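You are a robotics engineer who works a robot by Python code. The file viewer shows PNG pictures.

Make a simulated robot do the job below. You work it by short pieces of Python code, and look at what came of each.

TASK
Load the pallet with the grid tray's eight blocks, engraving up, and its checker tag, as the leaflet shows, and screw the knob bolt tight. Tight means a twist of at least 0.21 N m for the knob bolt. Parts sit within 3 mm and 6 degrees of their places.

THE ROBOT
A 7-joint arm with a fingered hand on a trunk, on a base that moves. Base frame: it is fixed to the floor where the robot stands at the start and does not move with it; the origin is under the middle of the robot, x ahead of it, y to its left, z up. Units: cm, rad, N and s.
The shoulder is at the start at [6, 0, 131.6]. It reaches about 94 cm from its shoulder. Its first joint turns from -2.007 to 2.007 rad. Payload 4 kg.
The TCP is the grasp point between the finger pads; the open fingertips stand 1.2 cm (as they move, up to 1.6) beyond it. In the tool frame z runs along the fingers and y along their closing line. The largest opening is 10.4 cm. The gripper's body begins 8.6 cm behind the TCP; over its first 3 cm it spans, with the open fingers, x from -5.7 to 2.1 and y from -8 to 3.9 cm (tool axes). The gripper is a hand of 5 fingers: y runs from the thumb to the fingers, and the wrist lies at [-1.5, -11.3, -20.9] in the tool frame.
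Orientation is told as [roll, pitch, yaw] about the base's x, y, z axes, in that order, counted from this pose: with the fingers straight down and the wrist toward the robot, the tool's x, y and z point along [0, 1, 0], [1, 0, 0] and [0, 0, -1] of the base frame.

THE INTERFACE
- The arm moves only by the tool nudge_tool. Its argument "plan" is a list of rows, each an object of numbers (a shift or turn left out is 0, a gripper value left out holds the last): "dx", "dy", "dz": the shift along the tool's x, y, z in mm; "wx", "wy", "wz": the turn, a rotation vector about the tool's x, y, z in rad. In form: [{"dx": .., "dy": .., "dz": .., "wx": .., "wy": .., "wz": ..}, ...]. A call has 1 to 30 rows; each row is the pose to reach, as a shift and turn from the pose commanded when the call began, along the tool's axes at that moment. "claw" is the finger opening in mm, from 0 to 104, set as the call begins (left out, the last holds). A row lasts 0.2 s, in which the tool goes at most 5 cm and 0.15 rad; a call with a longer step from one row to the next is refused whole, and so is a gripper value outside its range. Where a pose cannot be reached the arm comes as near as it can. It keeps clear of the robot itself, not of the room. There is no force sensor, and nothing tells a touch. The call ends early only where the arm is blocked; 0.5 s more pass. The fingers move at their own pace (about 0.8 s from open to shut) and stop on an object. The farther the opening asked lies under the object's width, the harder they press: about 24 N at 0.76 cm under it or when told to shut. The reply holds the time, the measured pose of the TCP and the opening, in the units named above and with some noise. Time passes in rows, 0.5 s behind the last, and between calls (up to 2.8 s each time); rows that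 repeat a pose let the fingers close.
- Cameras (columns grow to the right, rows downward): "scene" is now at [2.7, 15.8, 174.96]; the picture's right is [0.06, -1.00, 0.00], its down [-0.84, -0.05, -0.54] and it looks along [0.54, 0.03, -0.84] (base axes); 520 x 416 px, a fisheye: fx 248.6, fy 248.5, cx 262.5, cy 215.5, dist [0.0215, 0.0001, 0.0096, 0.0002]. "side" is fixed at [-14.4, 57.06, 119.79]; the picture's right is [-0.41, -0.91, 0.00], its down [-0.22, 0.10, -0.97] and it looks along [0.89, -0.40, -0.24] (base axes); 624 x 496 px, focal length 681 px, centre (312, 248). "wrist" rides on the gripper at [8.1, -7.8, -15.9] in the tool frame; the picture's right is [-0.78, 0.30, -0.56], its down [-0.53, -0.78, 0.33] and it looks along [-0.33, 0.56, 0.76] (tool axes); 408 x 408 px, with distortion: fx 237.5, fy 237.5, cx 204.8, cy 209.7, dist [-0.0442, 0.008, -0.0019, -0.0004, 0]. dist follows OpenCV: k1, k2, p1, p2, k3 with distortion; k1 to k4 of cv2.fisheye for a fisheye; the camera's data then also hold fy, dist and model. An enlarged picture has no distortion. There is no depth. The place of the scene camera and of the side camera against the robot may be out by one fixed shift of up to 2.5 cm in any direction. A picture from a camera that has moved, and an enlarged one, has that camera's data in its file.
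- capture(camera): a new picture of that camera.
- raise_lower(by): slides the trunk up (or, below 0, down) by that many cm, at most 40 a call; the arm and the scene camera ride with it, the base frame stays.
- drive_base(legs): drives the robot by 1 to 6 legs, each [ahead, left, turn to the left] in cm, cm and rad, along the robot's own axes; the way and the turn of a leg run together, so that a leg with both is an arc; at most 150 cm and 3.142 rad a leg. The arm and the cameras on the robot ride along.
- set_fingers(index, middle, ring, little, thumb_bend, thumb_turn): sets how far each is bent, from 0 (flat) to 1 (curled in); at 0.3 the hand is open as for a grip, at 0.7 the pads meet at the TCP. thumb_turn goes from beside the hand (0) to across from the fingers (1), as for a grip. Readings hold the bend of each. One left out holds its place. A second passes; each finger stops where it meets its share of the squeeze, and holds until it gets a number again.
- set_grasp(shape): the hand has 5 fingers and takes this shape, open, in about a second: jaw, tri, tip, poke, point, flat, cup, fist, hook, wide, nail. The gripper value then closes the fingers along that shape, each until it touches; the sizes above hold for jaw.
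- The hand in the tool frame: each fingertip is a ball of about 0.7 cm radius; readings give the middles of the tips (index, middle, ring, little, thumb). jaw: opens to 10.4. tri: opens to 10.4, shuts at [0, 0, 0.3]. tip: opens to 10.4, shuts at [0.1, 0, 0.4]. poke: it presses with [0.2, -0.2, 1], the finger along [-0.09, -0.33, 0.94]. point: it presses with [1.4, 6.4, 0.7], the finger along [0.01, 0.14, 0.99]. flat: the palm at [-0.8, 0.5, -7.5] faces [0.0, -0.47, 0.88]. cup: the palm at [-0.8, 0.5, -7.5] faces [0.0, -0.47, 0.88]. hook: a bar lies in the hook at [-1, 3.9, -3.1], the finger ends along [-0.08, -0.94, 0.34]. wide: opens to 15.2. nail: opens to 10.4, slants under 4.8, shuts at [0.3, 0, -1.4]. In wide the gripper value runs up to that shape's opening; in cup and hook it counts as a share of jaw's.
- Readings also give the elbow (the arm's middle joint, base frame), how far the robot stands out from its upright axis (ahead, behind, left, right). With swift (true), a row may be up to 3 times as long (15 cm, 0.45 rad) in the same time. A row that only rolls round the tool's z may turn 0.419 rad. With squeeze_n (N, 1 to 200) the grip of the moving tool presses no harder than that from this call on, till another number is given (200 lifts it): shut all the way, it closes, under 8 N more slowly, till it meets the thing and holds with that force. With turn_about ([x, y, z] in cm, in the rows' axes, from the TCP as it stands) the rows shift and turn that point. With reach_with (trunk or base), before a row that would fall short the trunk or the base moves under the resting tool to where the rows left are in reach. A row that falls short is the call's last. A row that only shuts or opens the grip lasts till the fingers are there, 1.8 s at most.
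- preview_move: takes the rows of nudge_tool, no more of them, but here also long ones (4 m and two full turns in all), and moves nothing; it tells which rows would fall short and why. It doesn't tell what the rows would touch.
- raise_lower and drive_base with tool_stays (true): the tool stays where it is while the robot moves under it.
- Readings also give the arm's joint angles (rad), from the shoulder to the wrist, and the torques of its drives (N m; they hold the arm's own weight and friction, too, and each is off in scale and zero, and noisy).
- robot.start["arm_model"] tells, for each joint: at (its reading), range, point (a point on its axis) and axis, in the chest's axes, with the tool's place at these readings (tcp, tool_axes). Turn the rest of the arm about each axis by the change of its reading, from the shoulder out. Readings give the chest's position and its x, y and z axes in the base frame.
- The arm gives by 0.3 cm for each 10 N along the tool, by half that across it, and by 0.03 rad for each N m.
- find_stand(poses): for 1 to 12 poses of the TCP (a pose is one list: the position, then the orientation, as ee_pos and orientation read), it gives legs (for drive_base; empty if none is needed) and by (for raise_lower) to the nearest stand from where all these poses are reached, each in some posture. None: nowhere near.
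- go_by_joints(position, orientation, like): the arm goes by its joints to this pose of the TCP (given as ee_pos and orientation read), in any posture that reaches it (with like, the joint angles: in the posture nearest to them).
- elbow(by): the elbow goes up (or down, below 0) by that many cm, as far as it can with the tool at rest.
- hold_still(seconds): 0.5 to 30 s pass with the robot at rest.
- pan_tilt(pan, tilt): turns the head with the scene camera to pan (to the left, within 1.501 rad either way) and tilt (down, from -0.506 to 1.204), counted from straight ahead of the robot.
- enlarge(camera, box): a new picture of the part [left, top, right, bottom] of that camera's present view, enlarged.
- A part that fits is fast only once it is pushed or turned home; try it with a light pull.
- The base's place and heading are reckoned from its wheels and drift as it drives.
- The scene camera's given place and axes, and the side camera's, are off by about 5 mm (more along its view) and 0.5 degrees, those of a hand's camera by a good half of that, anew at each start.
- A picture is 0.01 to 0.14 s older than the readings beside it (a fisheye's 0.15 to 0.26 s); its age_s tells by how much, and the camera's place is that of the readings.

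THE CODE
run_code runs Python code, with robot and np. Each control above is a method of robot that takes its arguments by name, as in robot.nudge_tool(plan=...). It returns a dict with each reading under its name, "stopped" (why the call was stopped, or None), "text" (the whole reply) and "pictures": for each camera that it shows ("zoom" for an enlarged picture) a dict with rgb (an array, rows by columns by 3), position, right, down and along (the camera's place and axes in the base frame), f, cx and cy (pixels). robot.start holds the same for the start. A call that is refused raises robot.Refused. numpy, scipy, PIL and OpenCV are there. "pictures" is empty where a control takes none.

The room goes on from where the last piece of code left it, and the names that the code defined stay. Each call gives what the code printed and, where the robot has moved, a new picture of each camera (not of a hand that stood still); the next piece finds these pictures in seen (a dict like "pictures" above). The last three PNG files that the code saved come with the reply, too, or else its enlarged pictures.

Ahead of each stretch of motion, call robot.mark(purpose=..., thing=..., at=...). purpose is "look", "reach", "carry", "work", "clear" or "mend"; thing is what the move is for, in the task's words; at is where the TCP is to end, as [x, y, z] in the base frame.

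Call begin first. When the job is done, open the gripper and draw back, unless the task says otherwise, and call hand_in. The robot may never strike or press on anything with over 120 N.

Request:
begin()

```text
The code runs in /workdir/runs/start0.
time: 0.0
ee_pos: [43.62, -17.83, 117.41]
orientation: [0.0, 0.0, 0.0]
width: 10.34
shape: jaw
bend: [0.3, 0.3, 0.3, 0.3, 0.3, 0.97]
fingertips: [[0.69, 5.84, 0.25], [-0.99, 5.92, 0.41], [-2.87, 5.89, 0.0], [-4.29, 5.67, -1.93], [0.0, -5.86, 0.25]]
joint angles: [0.276, 0.309, -0.403, 2.154, -1.827, -0.499, 1.374]
joint torques: [-0.23, -10.62, -1.47, -4.82, 0.32, -0.16, 0.05]
elbow: [16.58, -2.78, 164.9]
trunk travel left (down, up): [-89.6, 9.4]
robot x, y, heading: [-0.23, -0.19, 0.0]
stands out: [51.2, 27.6, 27.6, 27.6]
chest position: [0.18, -0.01, 131.49]
chest axes: [[1.0, 0.0, -0.001], [0.0, 1.0, -0.0001], [0.001, 0.0001, 1.0]]
head pan, tilt: [0.058, 0.995]
at 0 s; pictures: scene, wrist, side
```

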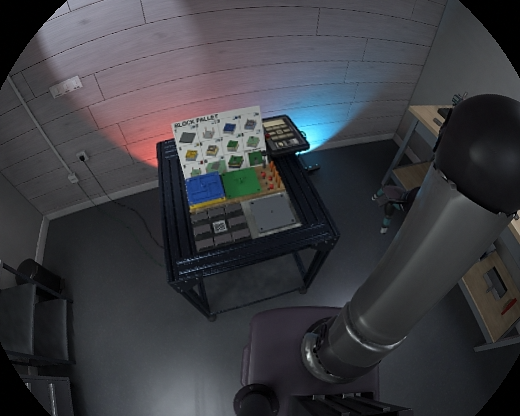

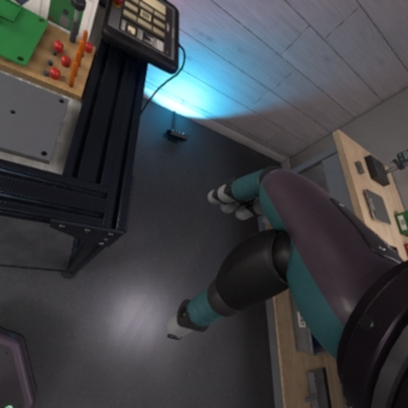

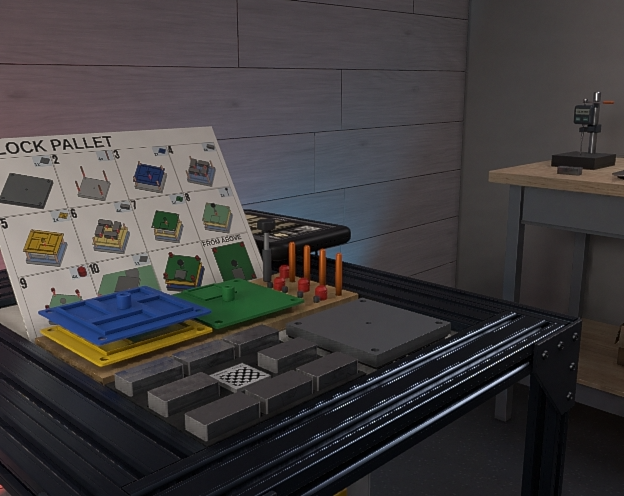

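```python
from PIL import Image
import cv2, json
print(robot.start.keys())
print(robot.start["arm_model"])
for k,v in robot.start["pictures"].items():
    print(k,{a:b for a,b in v.items() if a!='rgb'})
def save(p,name):
    Image.fromarray(p['rgb']).save(name)
def zoom(cam,box,name):
    r=robot.enlarge(camera=cam,box=box)
    p=r['pictures']['zoom']
    save(p,name)
    return p
z1=zoom('scene',[165,100,275,185],'z1.png')
print({a:b for a,b in z1.items() if a!='rgb'}, z1['rgb'].shape)
z2=zoom('scene',[180,155,310,260],'z2.png')
z3=zoom('side',[0,120,270,330],'z3.png')
```

```text
dict_keys(['stopped', 'text', 'time', 'ee_pos', 'orientation', 'width', 'shape', 'bend', 'fingertips', 'joint angles', 'joint torques', 'elbow', 'trunk travel left (down, up)', 'robot x, y, heading', 'stands out', 'chest position', 'chest axes', 'head pan, tilt', 'pictures', 'arm_model'])
{'at': [0.27629, 0.30945, -0.40317, 2.15339, -1.82719, -0.49882, 1.37288], 'range': [[-1.95477, 1.95477], [-0.31416, 2.70526], [-2.56563, 2.56563], [0.03491, 2.6529], [-2.86234, 2.86234], [-2.00713, 2.00713], [-3.00197, 3.00197]], 'point': [[5.88, -0.02, -9.98], [5.87, -0.02, 0.02], [8.94, -0.89, 10.02], [16.1, -2.93, 33.36], [21.18, -8.18, 24.88], [31.99, -19.34, 6.85], [36.2, -19.34, 1.26]], 'axis': [[0.001, 0.0001, -1.0], [0.2727, 0.9621, 0.0004], [0.292, -0.0832, 0.9528], [0.6105, 0.783, -0.1188], [0.454, -0.4689, -0.7576], [-0.7825, 0.1968, -0.5907], [0.6025, 0.0001, -0.7981]], 'slides': [False, False, False, False, False, False, False], 'tcp': [43.35, -17.84, -14.06], 'tool_axes': [[0.0, 1.0, 0.0001], [1.0, 0.0, 0.0009], [0.0009, 0.0001, -1.0]]}
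scene {'position': array([  2.7 ,  15.8 , 174.96]), 'right': array([ 5.830e-02, -9.983e-01,  1.000e-04]), 'down': array([-0.8377, -0.0489, -0.5439]), 'along': array([ 0.543 ,  0.0316, -0.8392]), 'f': 248.6, 'cx': 262.5, 'cy': 215.5, 'fy': 248.5, 'dist': array([0.0215, 0.0001, 0.0096, 0.0002]), 'model': 'fisheye', 'age_s': 0.202}
wrist {'position': array([ 35.72,  -9.66, 133.42]), 'right': array([ 0.2958, -0.7763,  0.5565]), 'down': array([-0.7773, -0.5343, -0.3322]), 'along': array([ 0.5552, -0.3343, -0.7616]), 'f': 237.5, 'cx': 204.8, 'cy': 209.7, 'fy': 237.5, 'dist': array([-0.0442,  0.008 , -0.0019, -0.0004,  0.    ]), 'model': 'radial', 'age_s': 0.02}
side {'position': array([-14.4 ,  57.06, 119.79]), 'right': array([-0.4089, -0.9126,  0.    ]), 'down': array([-0.216 ,  0.0968, -0.9716]), 'along': array([ 0.8866, -0.3973, -0.2367]), 'f': 681.4, 'cx': 312.0, 'cy': 248.0, 'age_s': 0.045}
{'position': array([  2.7 ,  15.8 , 174.96]), 'right': array([ 5.830e-02, -9.983e-01,  1.000e-04]), 'down': array([-0.8377, -0.0489, -0.5439]), 'along': array([ 0.543 ,  0.0316, -0.8392]), 'f': 1043.8, 'cx': 463.3, 'cy': 599.0, 'age_s': 0.202} (520, 520, 3)
at 0 s; pictures: z1.png, z2.png, z3.png
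```

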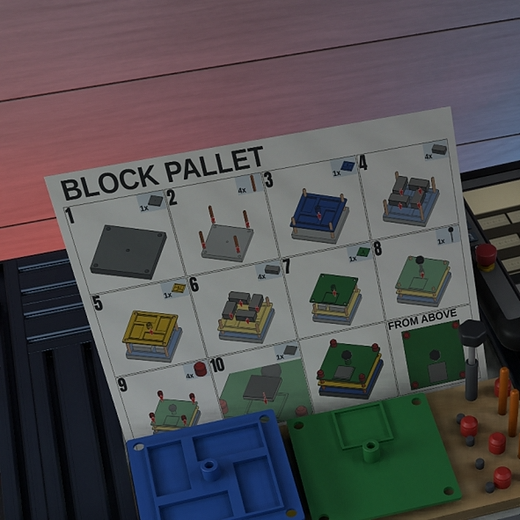

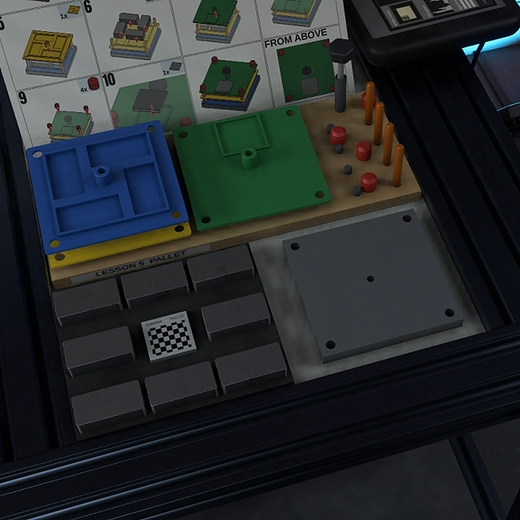

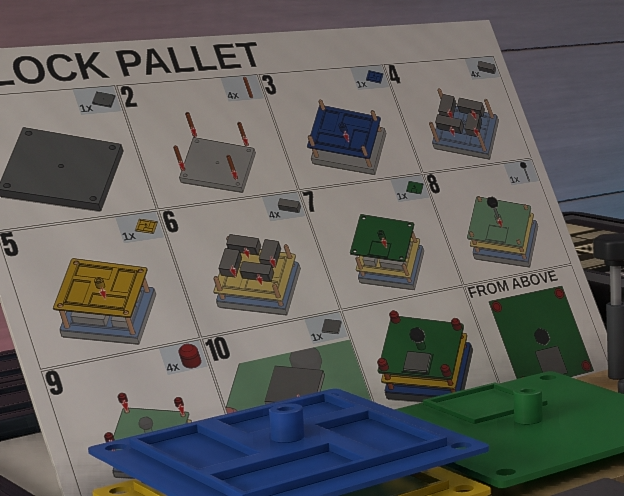

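```python
z1=zoom('side',[0,150,104,233],'z1.png')
z2=zoom('side',[120,135,224,218],'z2.png')
z3=zoom('side',[10,200,134,300],'z3.png')
```

```text
at 0 s; pictures: z1.png, z2.png, z3.png
```

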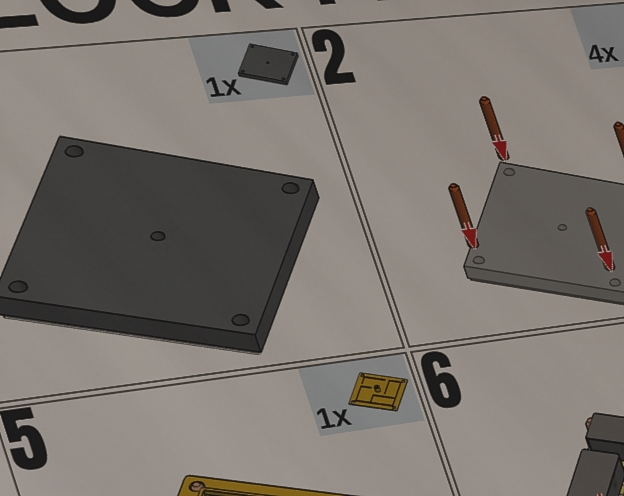

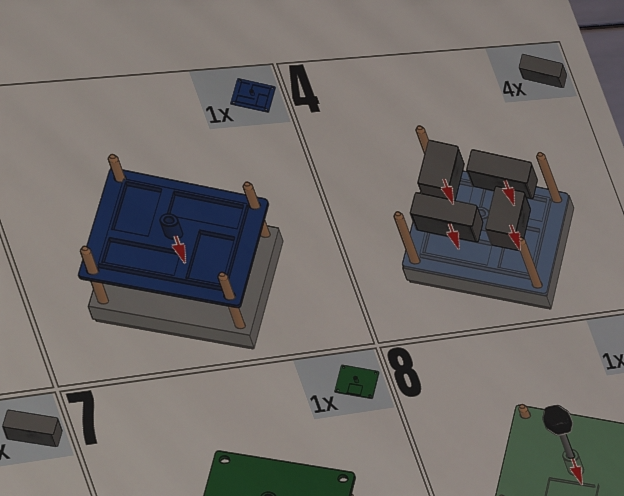

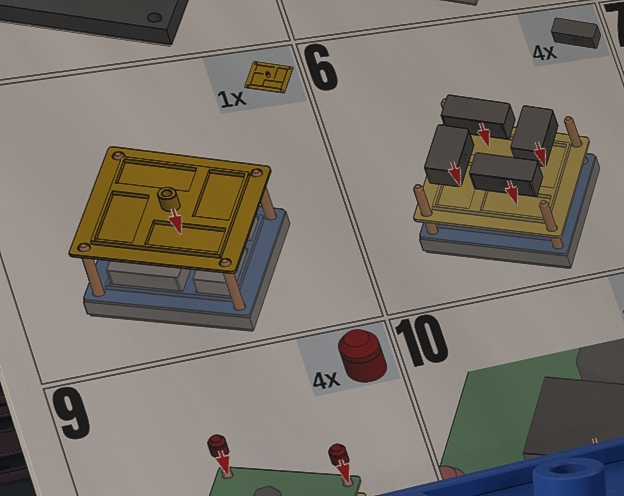

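```python
z1=zoom('side',[140,190,244,273],'z1.png')
z2=zoom('side',[155,225,259,308],'z2.png')
z3=zoom('side',[245,215,375,318],'z3.png')
```

```text
at 0 s; pictures: z1.png, z2.png, z3.png
```

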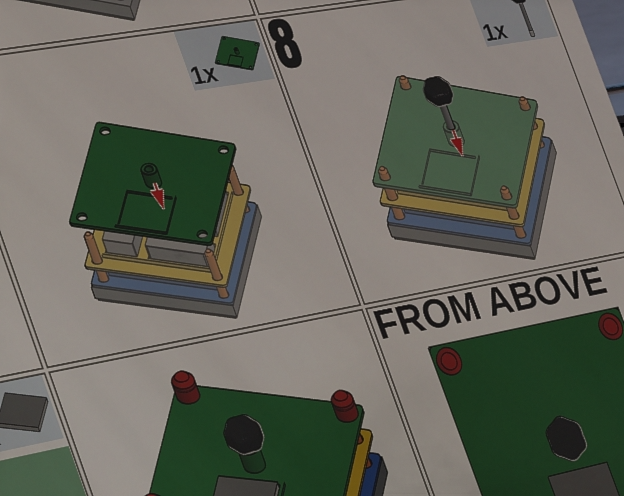

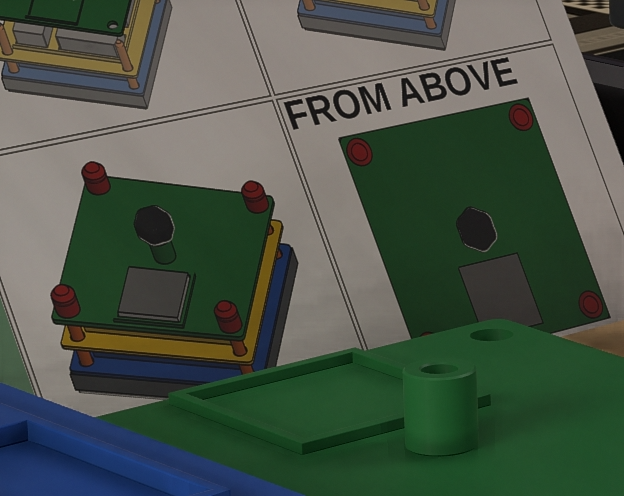

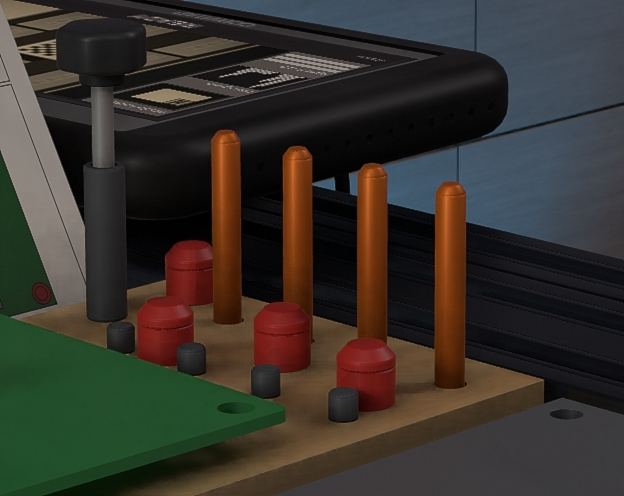

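```python
z1=zoom('side',[25,260,225,400],'z1.png')
z2=zoom('side',[105,310,365,450],'z2.png')
z3=zoom('side',[275,270,465,400],'z3.png')
```

```text
at 0 s; pictures: z1.png, z2.png, z3.png
```

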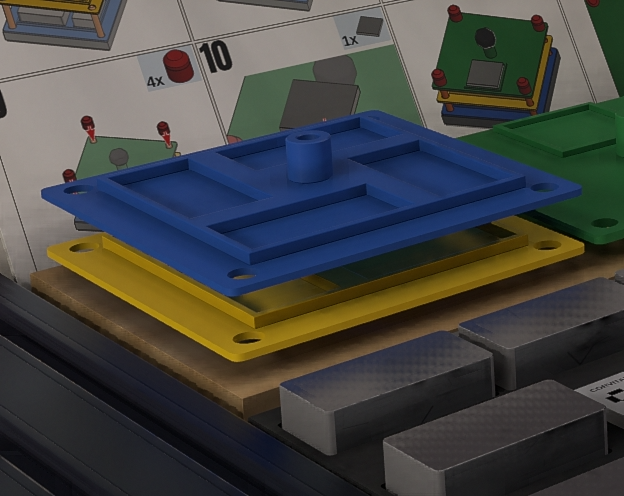

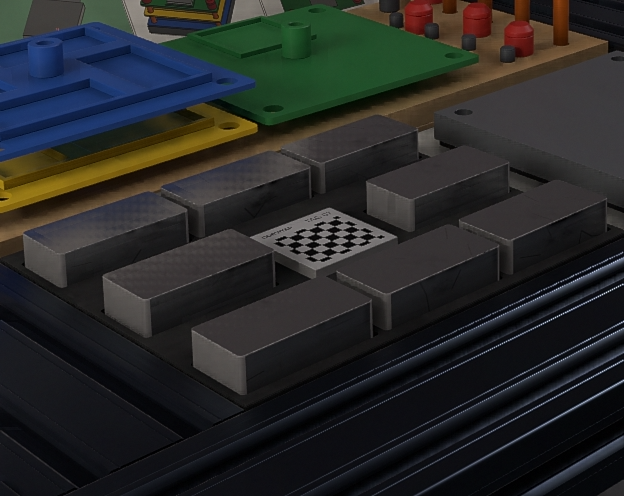

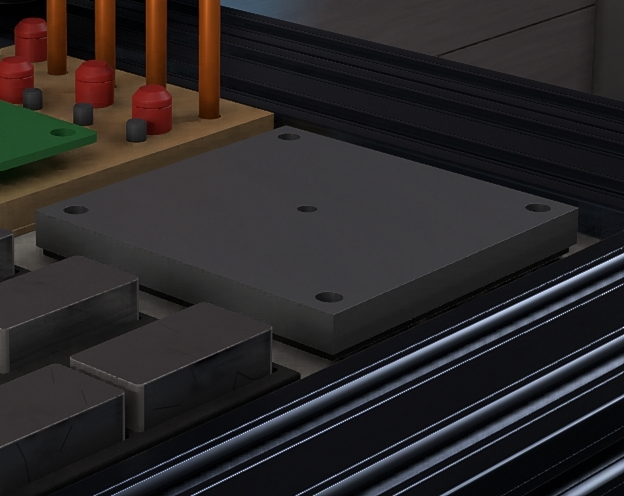

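```python
def up(p,name,gain=1.0,s=2,gamma=1.0):
    im=p['rgb'].astype(np.float32)/255
    im=np.clip((im*gain),0,1)**gamma
    im=cv2.resize((im*255).astype(np.uint8),None,fx=s,fy=s,interpolation=cv2.INTER_CUBIC)
    Image.fromarray(im).save(name)
def Z(cam,box):
    return robot.enlarge(camera=cam,box=box)['pictures']['zoom']
s1=Z('scene',[182,190,262,254]); up(s1,'z1.png',2.0,2)
s2=Z('scene',[228,150,308,240]); up(s2,'z2.png',1.8,2)
s3=Z('scene',[180,155,266,215]); up(s3,'z3.png',1.8,2)
for p in (s1,s2,s3): print({a:b for a,b in p.items() if a!='rgb'})
```

```text
{'position': array([  2.7 ,  15.8 , 174.96]), 'right': array([ 5.830e-02, -9.983e-01,  1.000e-04]), 'down': array([-0.8377, -0.0489, -0.5439]), 'along': array([ 0.543 ,  0.0316, -0.8392]), 'f': 1550.7, 'cx': 522.9, 'cy': 217.1, 'age_s': 0.202}
{'position': array([  2.7 ,  15.8 , 174.96]), 'right': array([ 5.830e-02, -9.983e-01,  1.000e-04]), 'down': array([-0.8377, -0.0489, -0.5439]), 'along': array([ 0.543 ,  0.0316, -0.8392]), 'f': 1396.9, 'cx': 227.3, 'cy': 379.9, 'age_s': 0.202}
{'position': array([  2.7 ,  15.8 , 174.96]), 'right': array([ 5.830e-02, -9.983e-01,  1.000e-04]), 'down': array([-0.8377, -0.0489, -0.5439]), 'along': array([ 0.543 ,  0.0316, -0.8392]), 'f': 1426.0, 'cx': 499.6, 'cy': 444.4, 'age_s': 0.202}
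at 0 s; pictures: z1.png, z2.png, z3.png
```

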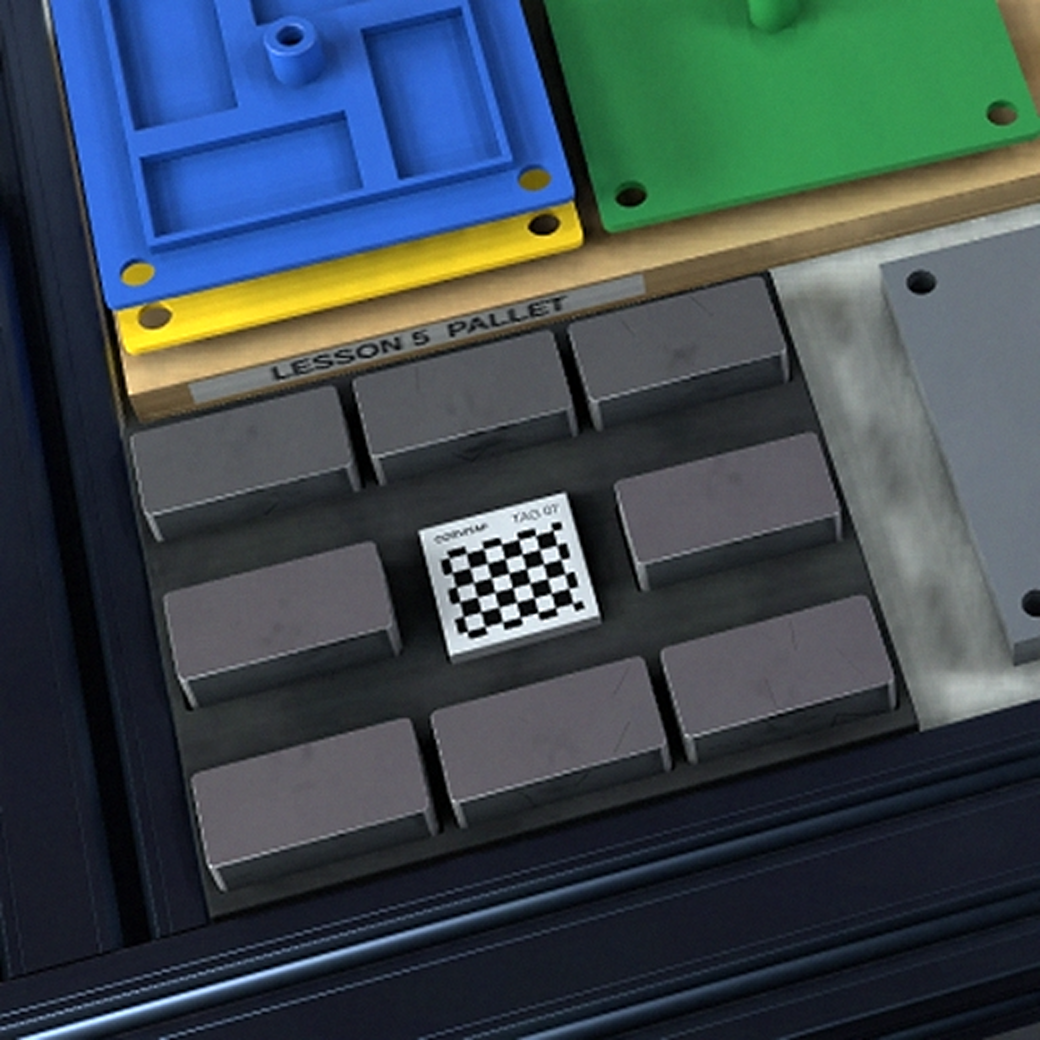

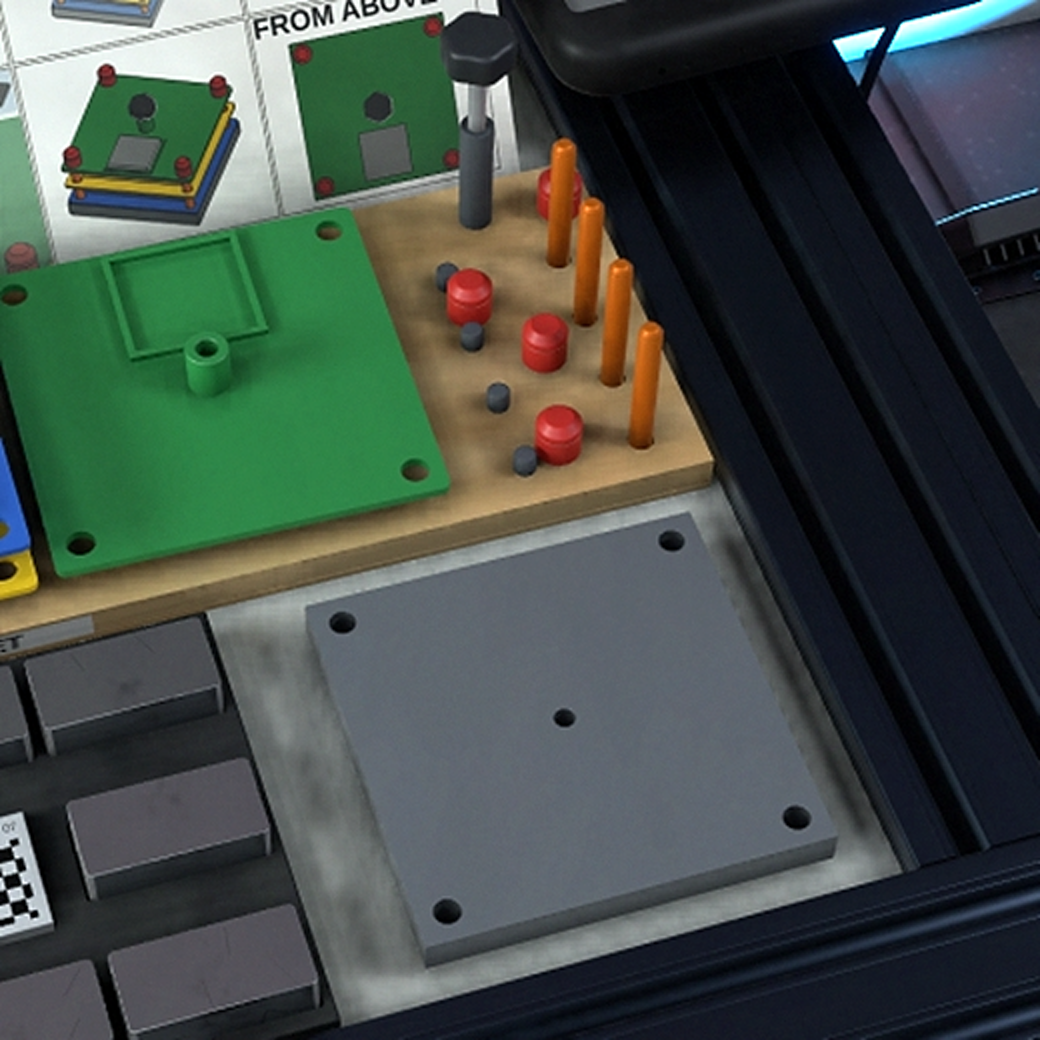

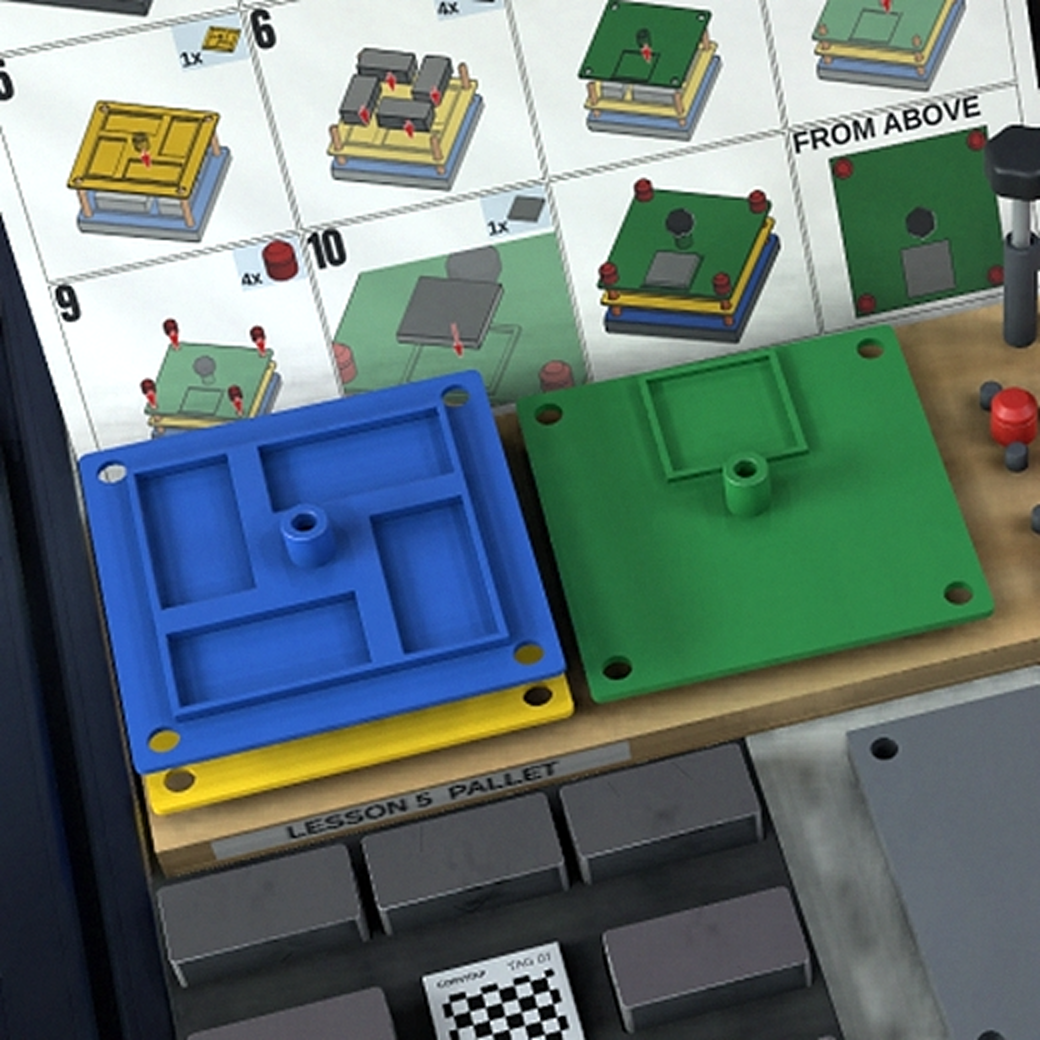

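```python
def stretch(p,name,lo,hi,s=2):
    im=p['rgb'].astype(np.float32)
    im=np.clip((im-lo)/(hi-lo),0,1)
    im=cv2.resize((im*255).astype(np.uint8),None,fx=s,fy=s,interpolation=cv2.INTER_CUBIC)
    Image.fromarray(im).save(name)
a=Z('side',[110,345,214,428]); stretch(a,'z1.png',10,110)
b=Z('side',[170,315,274,398]); stretch(b,'z2.png',10,110)
c=Z('side',[255,325,359,408]); stretch(c,'z3.png',10,110)
```

```text
at 0 s; pictures: z1.png, z2.png, z3.png
```

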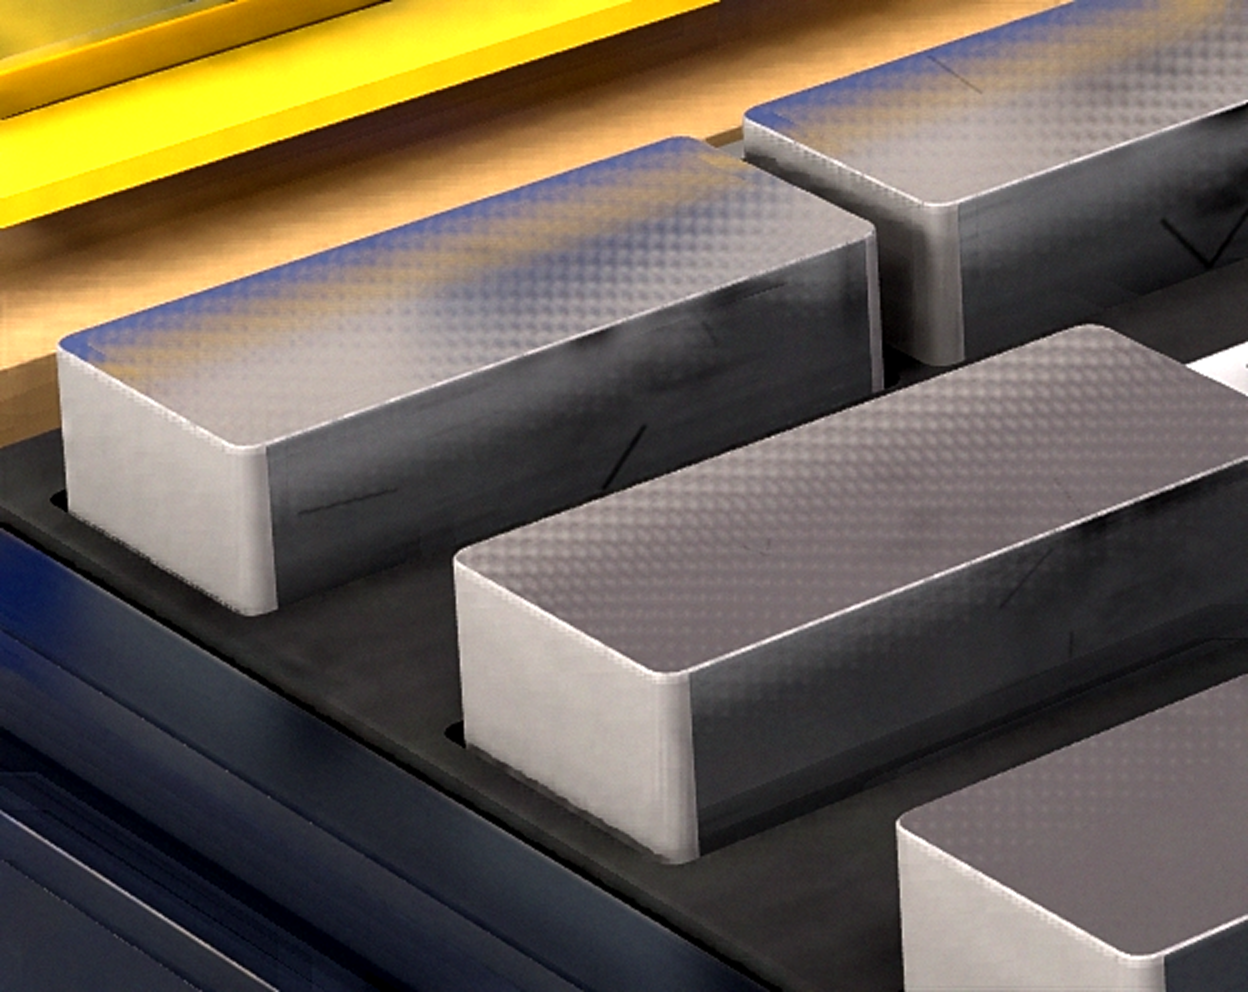

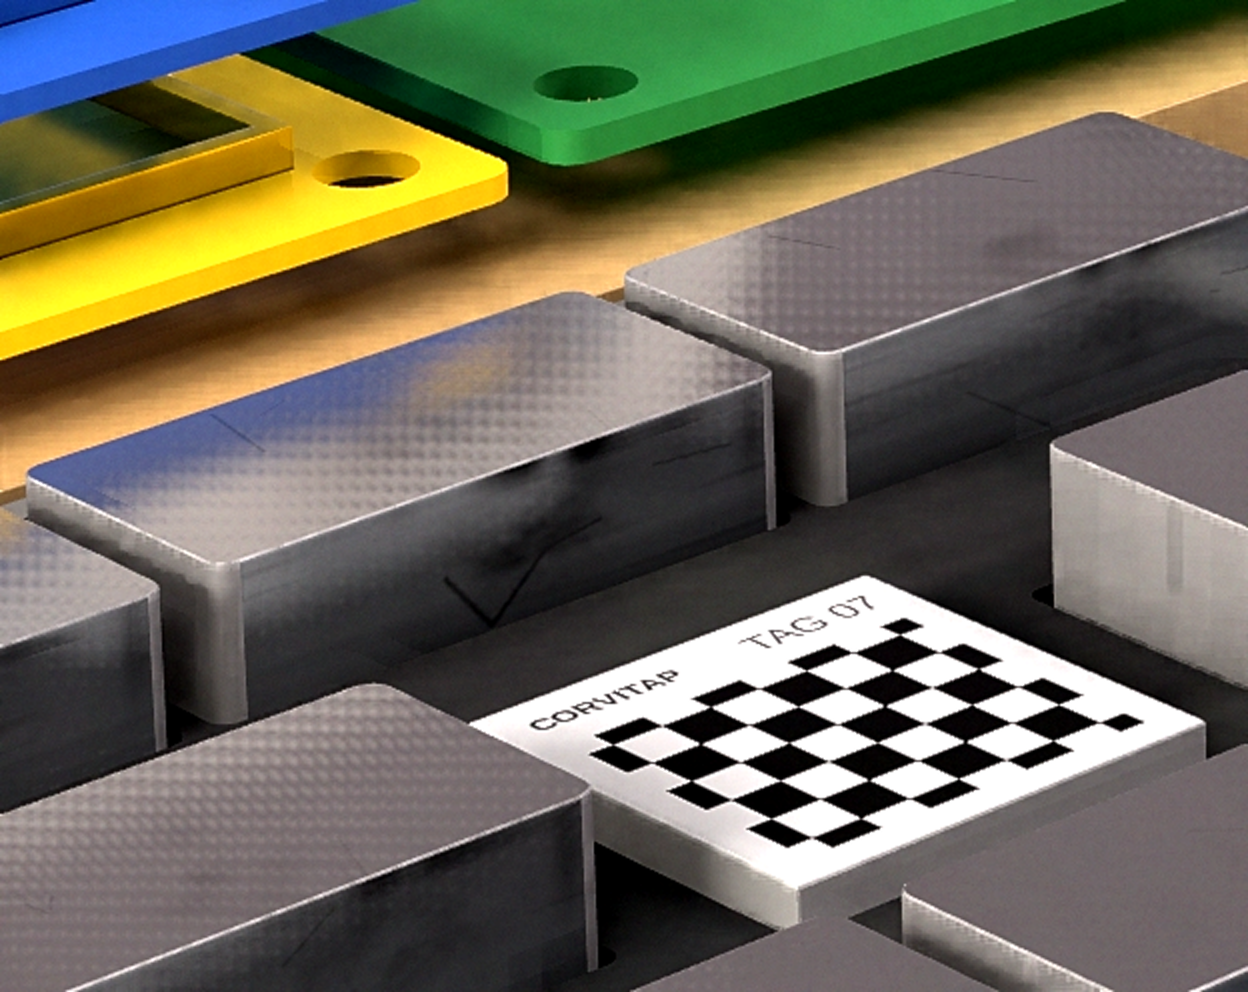

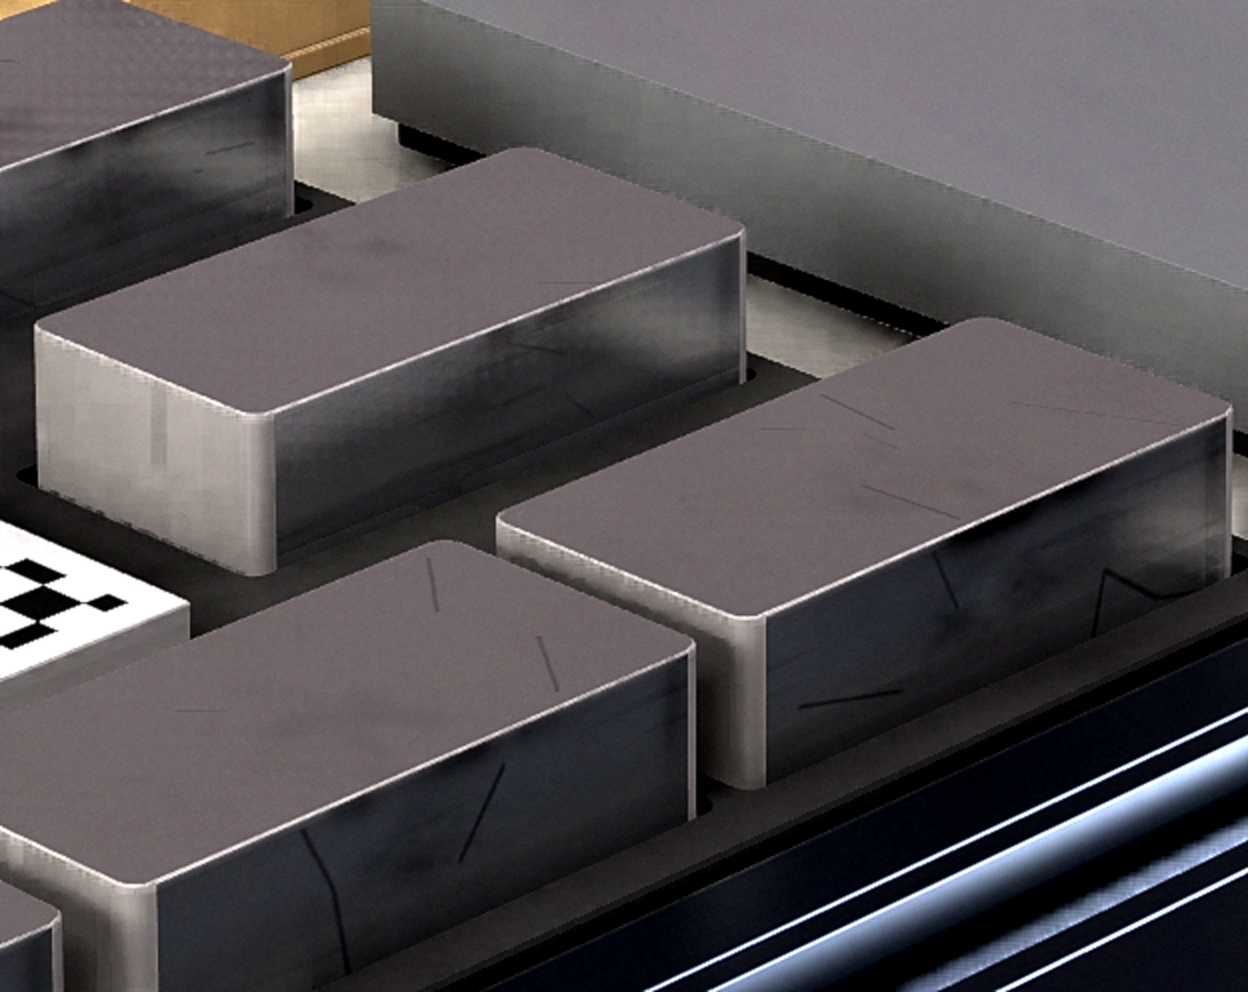

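```python
np.set_printoptions(precision=3,suppress=True,linewidth=160)
from scipy.spatial.transform import Rotation as Rot
from scipy.optimize import least_squares
def ray(p,u,v):
    d=p['along']+p['right']*(u-p['cx'])/p['f']+p['down']*(v-p['cy'])/p['f']
    return np.array(p['position'],float),d/np.linalg.norm(d)
def proj(p,X):
    X=np.asarray(X,float)-p['position']
    z=X@p['along']
    return np.stack([p['cx']+p['f']*(X@p['right'])/z,p['cy']+p['f']*(X@p['down'])/z],-1)
def tri(rays):
    A=np.zeros((3,3));b=np.zeros(3)
    for o,d in rays:
        M=np.eye(3)-np.outer(d,d);A+=M;b+=M@o
    X=np.linalg.solve(A,b)
    return X,[float(np.linalg.norm(np.cross(X-o,d))) for o,d in rays]
def onz(p,u,v,z):
    o,d=ray(p,u,v);return o+d*(z-o[2])/d[2]
d3=Z('side',[275,270,465,400])
print({a:b for a,b in d3.items() if a!='rgb'})
S=[(342,622),(671,540),(796,817),(447,910),(564,717)]
D=[(75,209),(288,136),(538,208),(328,297),(307,209)]
H=[]
for s,d in zip(S,D):
    X,e=tri([ray(s2,s[0]/2,s[1]/2),ray(d3,*d)]);H.append(X);print(X,e)
H=np.array(H)
for i in range(4): print(np.linalg.norm(H[i]-H[(i+1)%4]), np.degrees(np.arctan2(*(H[(i+1)%4]-H[i])[[1,0]])))
d4=Z('side',[245,215,375,318])
for n,s,d in [('post1',(562,143),(225,131)),('post2',(590,202),(297,147)),('post3',(620,262),(372,164)),('post4',(650,326),(450,182)),
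   ('post1b',(557,261),(228,319)),('post4b',(640,441),(450,383)),('knob',(478,36),(101,27)),('cap4',(559,416),(366,343)),('cap3',(545,324),(282,307)),('cap2',(469,280),(165,301)),('ghole',(414,470),(236,408))]:
    X,e=tri([ray(s2,s[0]/2,s[1]/2),ray(d4,*d)]);print(n,X,e)
```

```text
{'position': array([-14.4 ,  57.06, 119.79]), 'right': array([-0.409, -0.913,  0.   ]), 'down': array([-0.216,  0.097, -0.972]), 'along': array([ 0.887, -0.397, -0.237]), 'f': 2237.8, 'cx': 121.5, 'cy': -37.7, 'age_s': 0.045}
[64.577 23.711 88.611] [0.023381265300661636, 0.023381265300667493]
[69.287 11.329 88.616] [0.09643438197188817, 0.09643438197188997]
[56.861  6.571 88.646] [0.07201747202111945, 0.07201747202110023]
[52.196 18.958 88.627] [0.01103459049882954, 0.011034590498819245]
[60.733 15.123 88.606] [0.03279443497717751, 0.03279443497717764]
13.24676006141024 -69.17260657000239
13.305625302866044 -159.04496409242557
13.23648854753782 110.63471518461482
13.261116195485167 21.000223352756034
post1 [84.242 16.318 94.731] [0.08817706855677317, 0.08817706855677082]
post2 [81.046 15.093 94.762] [0.08179988371750452, 0.08179988371751337]
post3 [77.939 13.83  94.759] [0.07954893775341988, 0.07954893775342955]
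post4 [74.728 12.615 94.769] [0.09255456795108043, 0.0925545679510646]
post1b [83.999 16.329 88.224] [0.11759643238771382, 0.11759643238771057]
post4b [74.497 12.64  88.229] [0.11326016872411675, 0.11326016872411361]
knob [86.449 19.84  98.155] [0.11127576950660949, 0.1112757695066167]
cap4 [73.966 15.884 90.127] [0.06514387411101764, 0.06514387411100868]
cap3 [78.763 16.639 90.099] [0.07709887224024131, 0.07709887224023258]
cap2 [80.962 19.83  90.095] [0.08001276924786296, 0.08001276924785285]
ghole [71.363 21.401 89.536] [0.020082647771005657, 0.020082647770970446]
at 0 s; pictures: 020_zoom.png, 021_zoom.png
```

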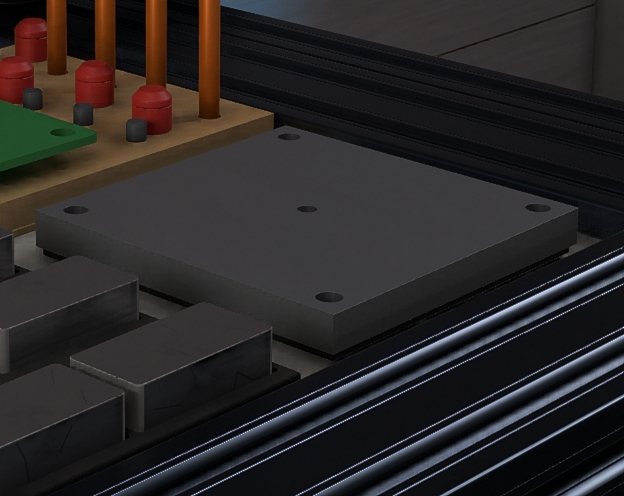

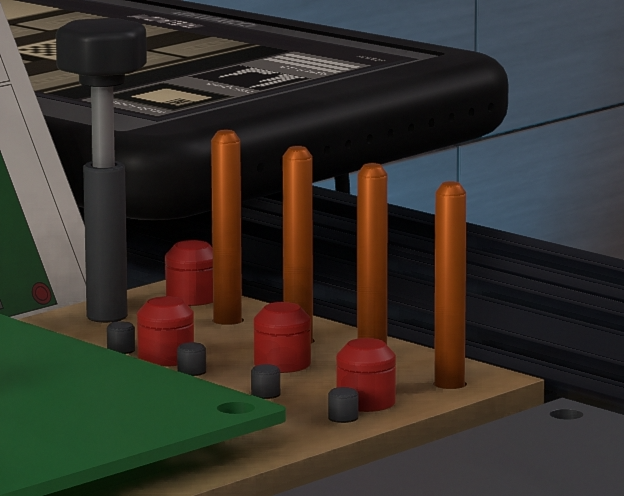

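```python
TH=np.radians(20.85); O=np.array([60.73,15.14,88.62])
RK=Rot.from_euler('z',TH).as_matrix()
def K2W(k): return np.asarray(k,float)@RK.T+O
def W2K(w): return (np.asarray(w,float)-O)@RK
def kcam(p):
    q=dict(p); q['position']=W2K(p['position'])
    for a in ('right','down','along'): q[a]=np.asarray(p[a])@RK
    return q
def ortho(p,z,u0,u1,v0,v1,name=None,ppc=50,gain=1.8,grid=1,marks=()):
    # p in kit frame; picture up = +u, picture left = +v
    Hh=int((u1-u0)*ppc);Ww=int((v1-v0)*ppc)
    uu=u1-(np.arange(Hh)+.5)/ppc; vv=v1-(np.arange(Ww)+.5)/ppc
    U,V=np.meshgrid(uu,vv,indexing='ij')
    px=proj(p,np.stack([U,V,np.full_like(U,z)],-1))-0.5
    im=cv2.remap(p['rgb'],px[...,0].astype(np.float32),px[...,1].astype(np.float32),cv2.INTER_CUBIC)
    im=np.clip(im.astype(np.float32)*gain,0,255).astype(np.uint8)
    if name:
        o=im.copy()
        if grid:
            for u in np.arange(np.ceil(u0),u1,grid):
                y=int((u1-u)*ppc); cv2.putText(o,'%g'%u,(2,y+4),0,0.45,(255,255,0),1)
                for v in np.arange(np.ceil(v0),v1,grid):
                    x=int((v1-v)*ppc); cv2.circle(o,(x,y),1,(255,255,0),-1)
            for v in np.arange(np.ceil(v0),v1,grid):
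                x=int((v1-v)*ppc); cv2.putText(o,'%g'%v,(x-8,14),0,0.45,(255,255,0),1)
        for m in marks:
            cv2.drawMarker(o,(int((v1-m[1])*ppc),int((u1-m[0])*ppc)),(255,0,255),cv2.MARKER_CROSS,12,1)
        Image.fromarray(o).save(name)
    return im
d1=Z('side',[25,260,225,400]); d2=Z('side',[105,310,365,450])
def T(n,ps,s,pd,d):
    X,e=tri([ray(ps,s[0]/2,s[1]/2),ray(pd,*d)]);print(n,W2K(X),np.round(e[0],3));return W2K(X)
print(W2K(H))
T('blue NL',s3,(163,740),d1,(243,274));T('blue NR',s3,(528,653),d1,(542,187));T('blue FL',s3,(111,472),d1,(78,189));T('blue boss',s3,(304,521),d1,(310,135))
T('yel NL',s3,(178,780),d1,(247,338));T('yel NR',s3,(537,695),d1,(547,245))
T('grn NL',s3,(617,667),d2,(274,108));T('grn NR',s3,(958,592),d2,(456,56));T('grn boss',s3,(745,467),d2,(296,23))
T('tag FR',s1,(567,492),d2,(331,208));T('tag NR',s1,(600,620),d2,(397,237));T('tag NL',s1,(449,657),d2,(317,270))
T('blk NL',s1,(211,866),d2,(243,358));T('blk NL far',s1,(191,774),d2,(190,328));T('blk NR',s1,(894,681),d2,(608,195))
T('board NR',s2,(712,458),d4,(544,379));T('board NRb',s2,(712,484),d4,(544,410))
T('base NL',s2,(424,948),d3,(334,316));T('base NR',s2,(836,837),d3,(578,207));T('base NRb',s2,(833,858),d3,(578,244))
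for n,s,d in [('post1',(562,143),(225,131)),('post2',(590,202),(297,147)),('post3',(620,262),(372,164)),('post4',(650,326),(450,182)),
   ('knob',(478,36),(101,27)),('cap4',(559,416),(366,343)),('cap3',(545,324),(282,307)),('cap2',(469,280),(165,301)),('cap1',(560,178),(192,245))]: T(n,s2,s,d4,d)
w=Z('scene',[140,90,350,300])
ortho(kcam(w),0,-30,50,-30,50,'z1.png',ppc=12,gain=3,grid=5)
ortho(kcam(s3),3.0,8,27,8,28,'z2.png',ppc=50)
ortho(kcam(s1),0.5,-11,11,8,32,'z3.png',ppc=45,gain=2.2)
```

```text
[[ 6.645  6.64  -0.009]
 [ 6.64  -6.607 -0.004]
 [-6.665 -6.631  0.026]
 [-6.616  6.605  0.007]
 [-0.003 -0.017 -0.014]]
blue NL [12.36  31.703  3.232] 0.132
blue NR [12.378 18.436  3.252] 0.009
blue FL [25.693 31.731  3.212] 0.112
blue boss [18.981 24.999  5.487] 0.11
yel NL [12.337 31.755  0.785] 0.137
yel NR [12.244 18.439  0.825] 0.042
grn NL [12.509 15.28   0.946] 0.065
grn NR [12.136  2.013  0.917] 0.047
grn boss [19.042  8.498  2.857] 0.003
tag FR [ 1.976 20.017 -0.202] 0.093
tag NR [-3.026 20.127 -0.113] 0.001
tag NL [-3.032 24.935 -0.077] 0.116
blk NL [-8.639 33.093  0.987] 0.205
blk NL far [-5.384 33.192  1.053] 0.166
blk NR [-8.635 11.921  1.161] 0.021
board NR [10.238 -9.701 -0.395] 0.058
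board NRb [ 9.88  -9.531 -1.38 ] 0.213
base NL [-7.88   7.83   0.015] 0.02
base NR [-7.913 -7.664  0.112] 0.1
base NRb [-7.893 -7.775 -1.497] 0.067
post1 [22.391 -7.268  6.111] 0.088
post2 [18.969 -7.275  6.142] 0.082
post3 [15.616 -7.349  6.139] 0.08
post4 [12.182 -7.342  6.149] 0.093
knob [25.708 -4.762  9.535] 0.111
cap4 [12.634 -4.016  1.507] 0.065
cap3 [17.385 -5.018  1.479] 0.077
cap2 [20.576 -2.818  1.475] 0.08
cap1 [24.975 -8.167  1.459] 0.147
at 0 s; pictures: z1.png, z2.png, z3.png
```

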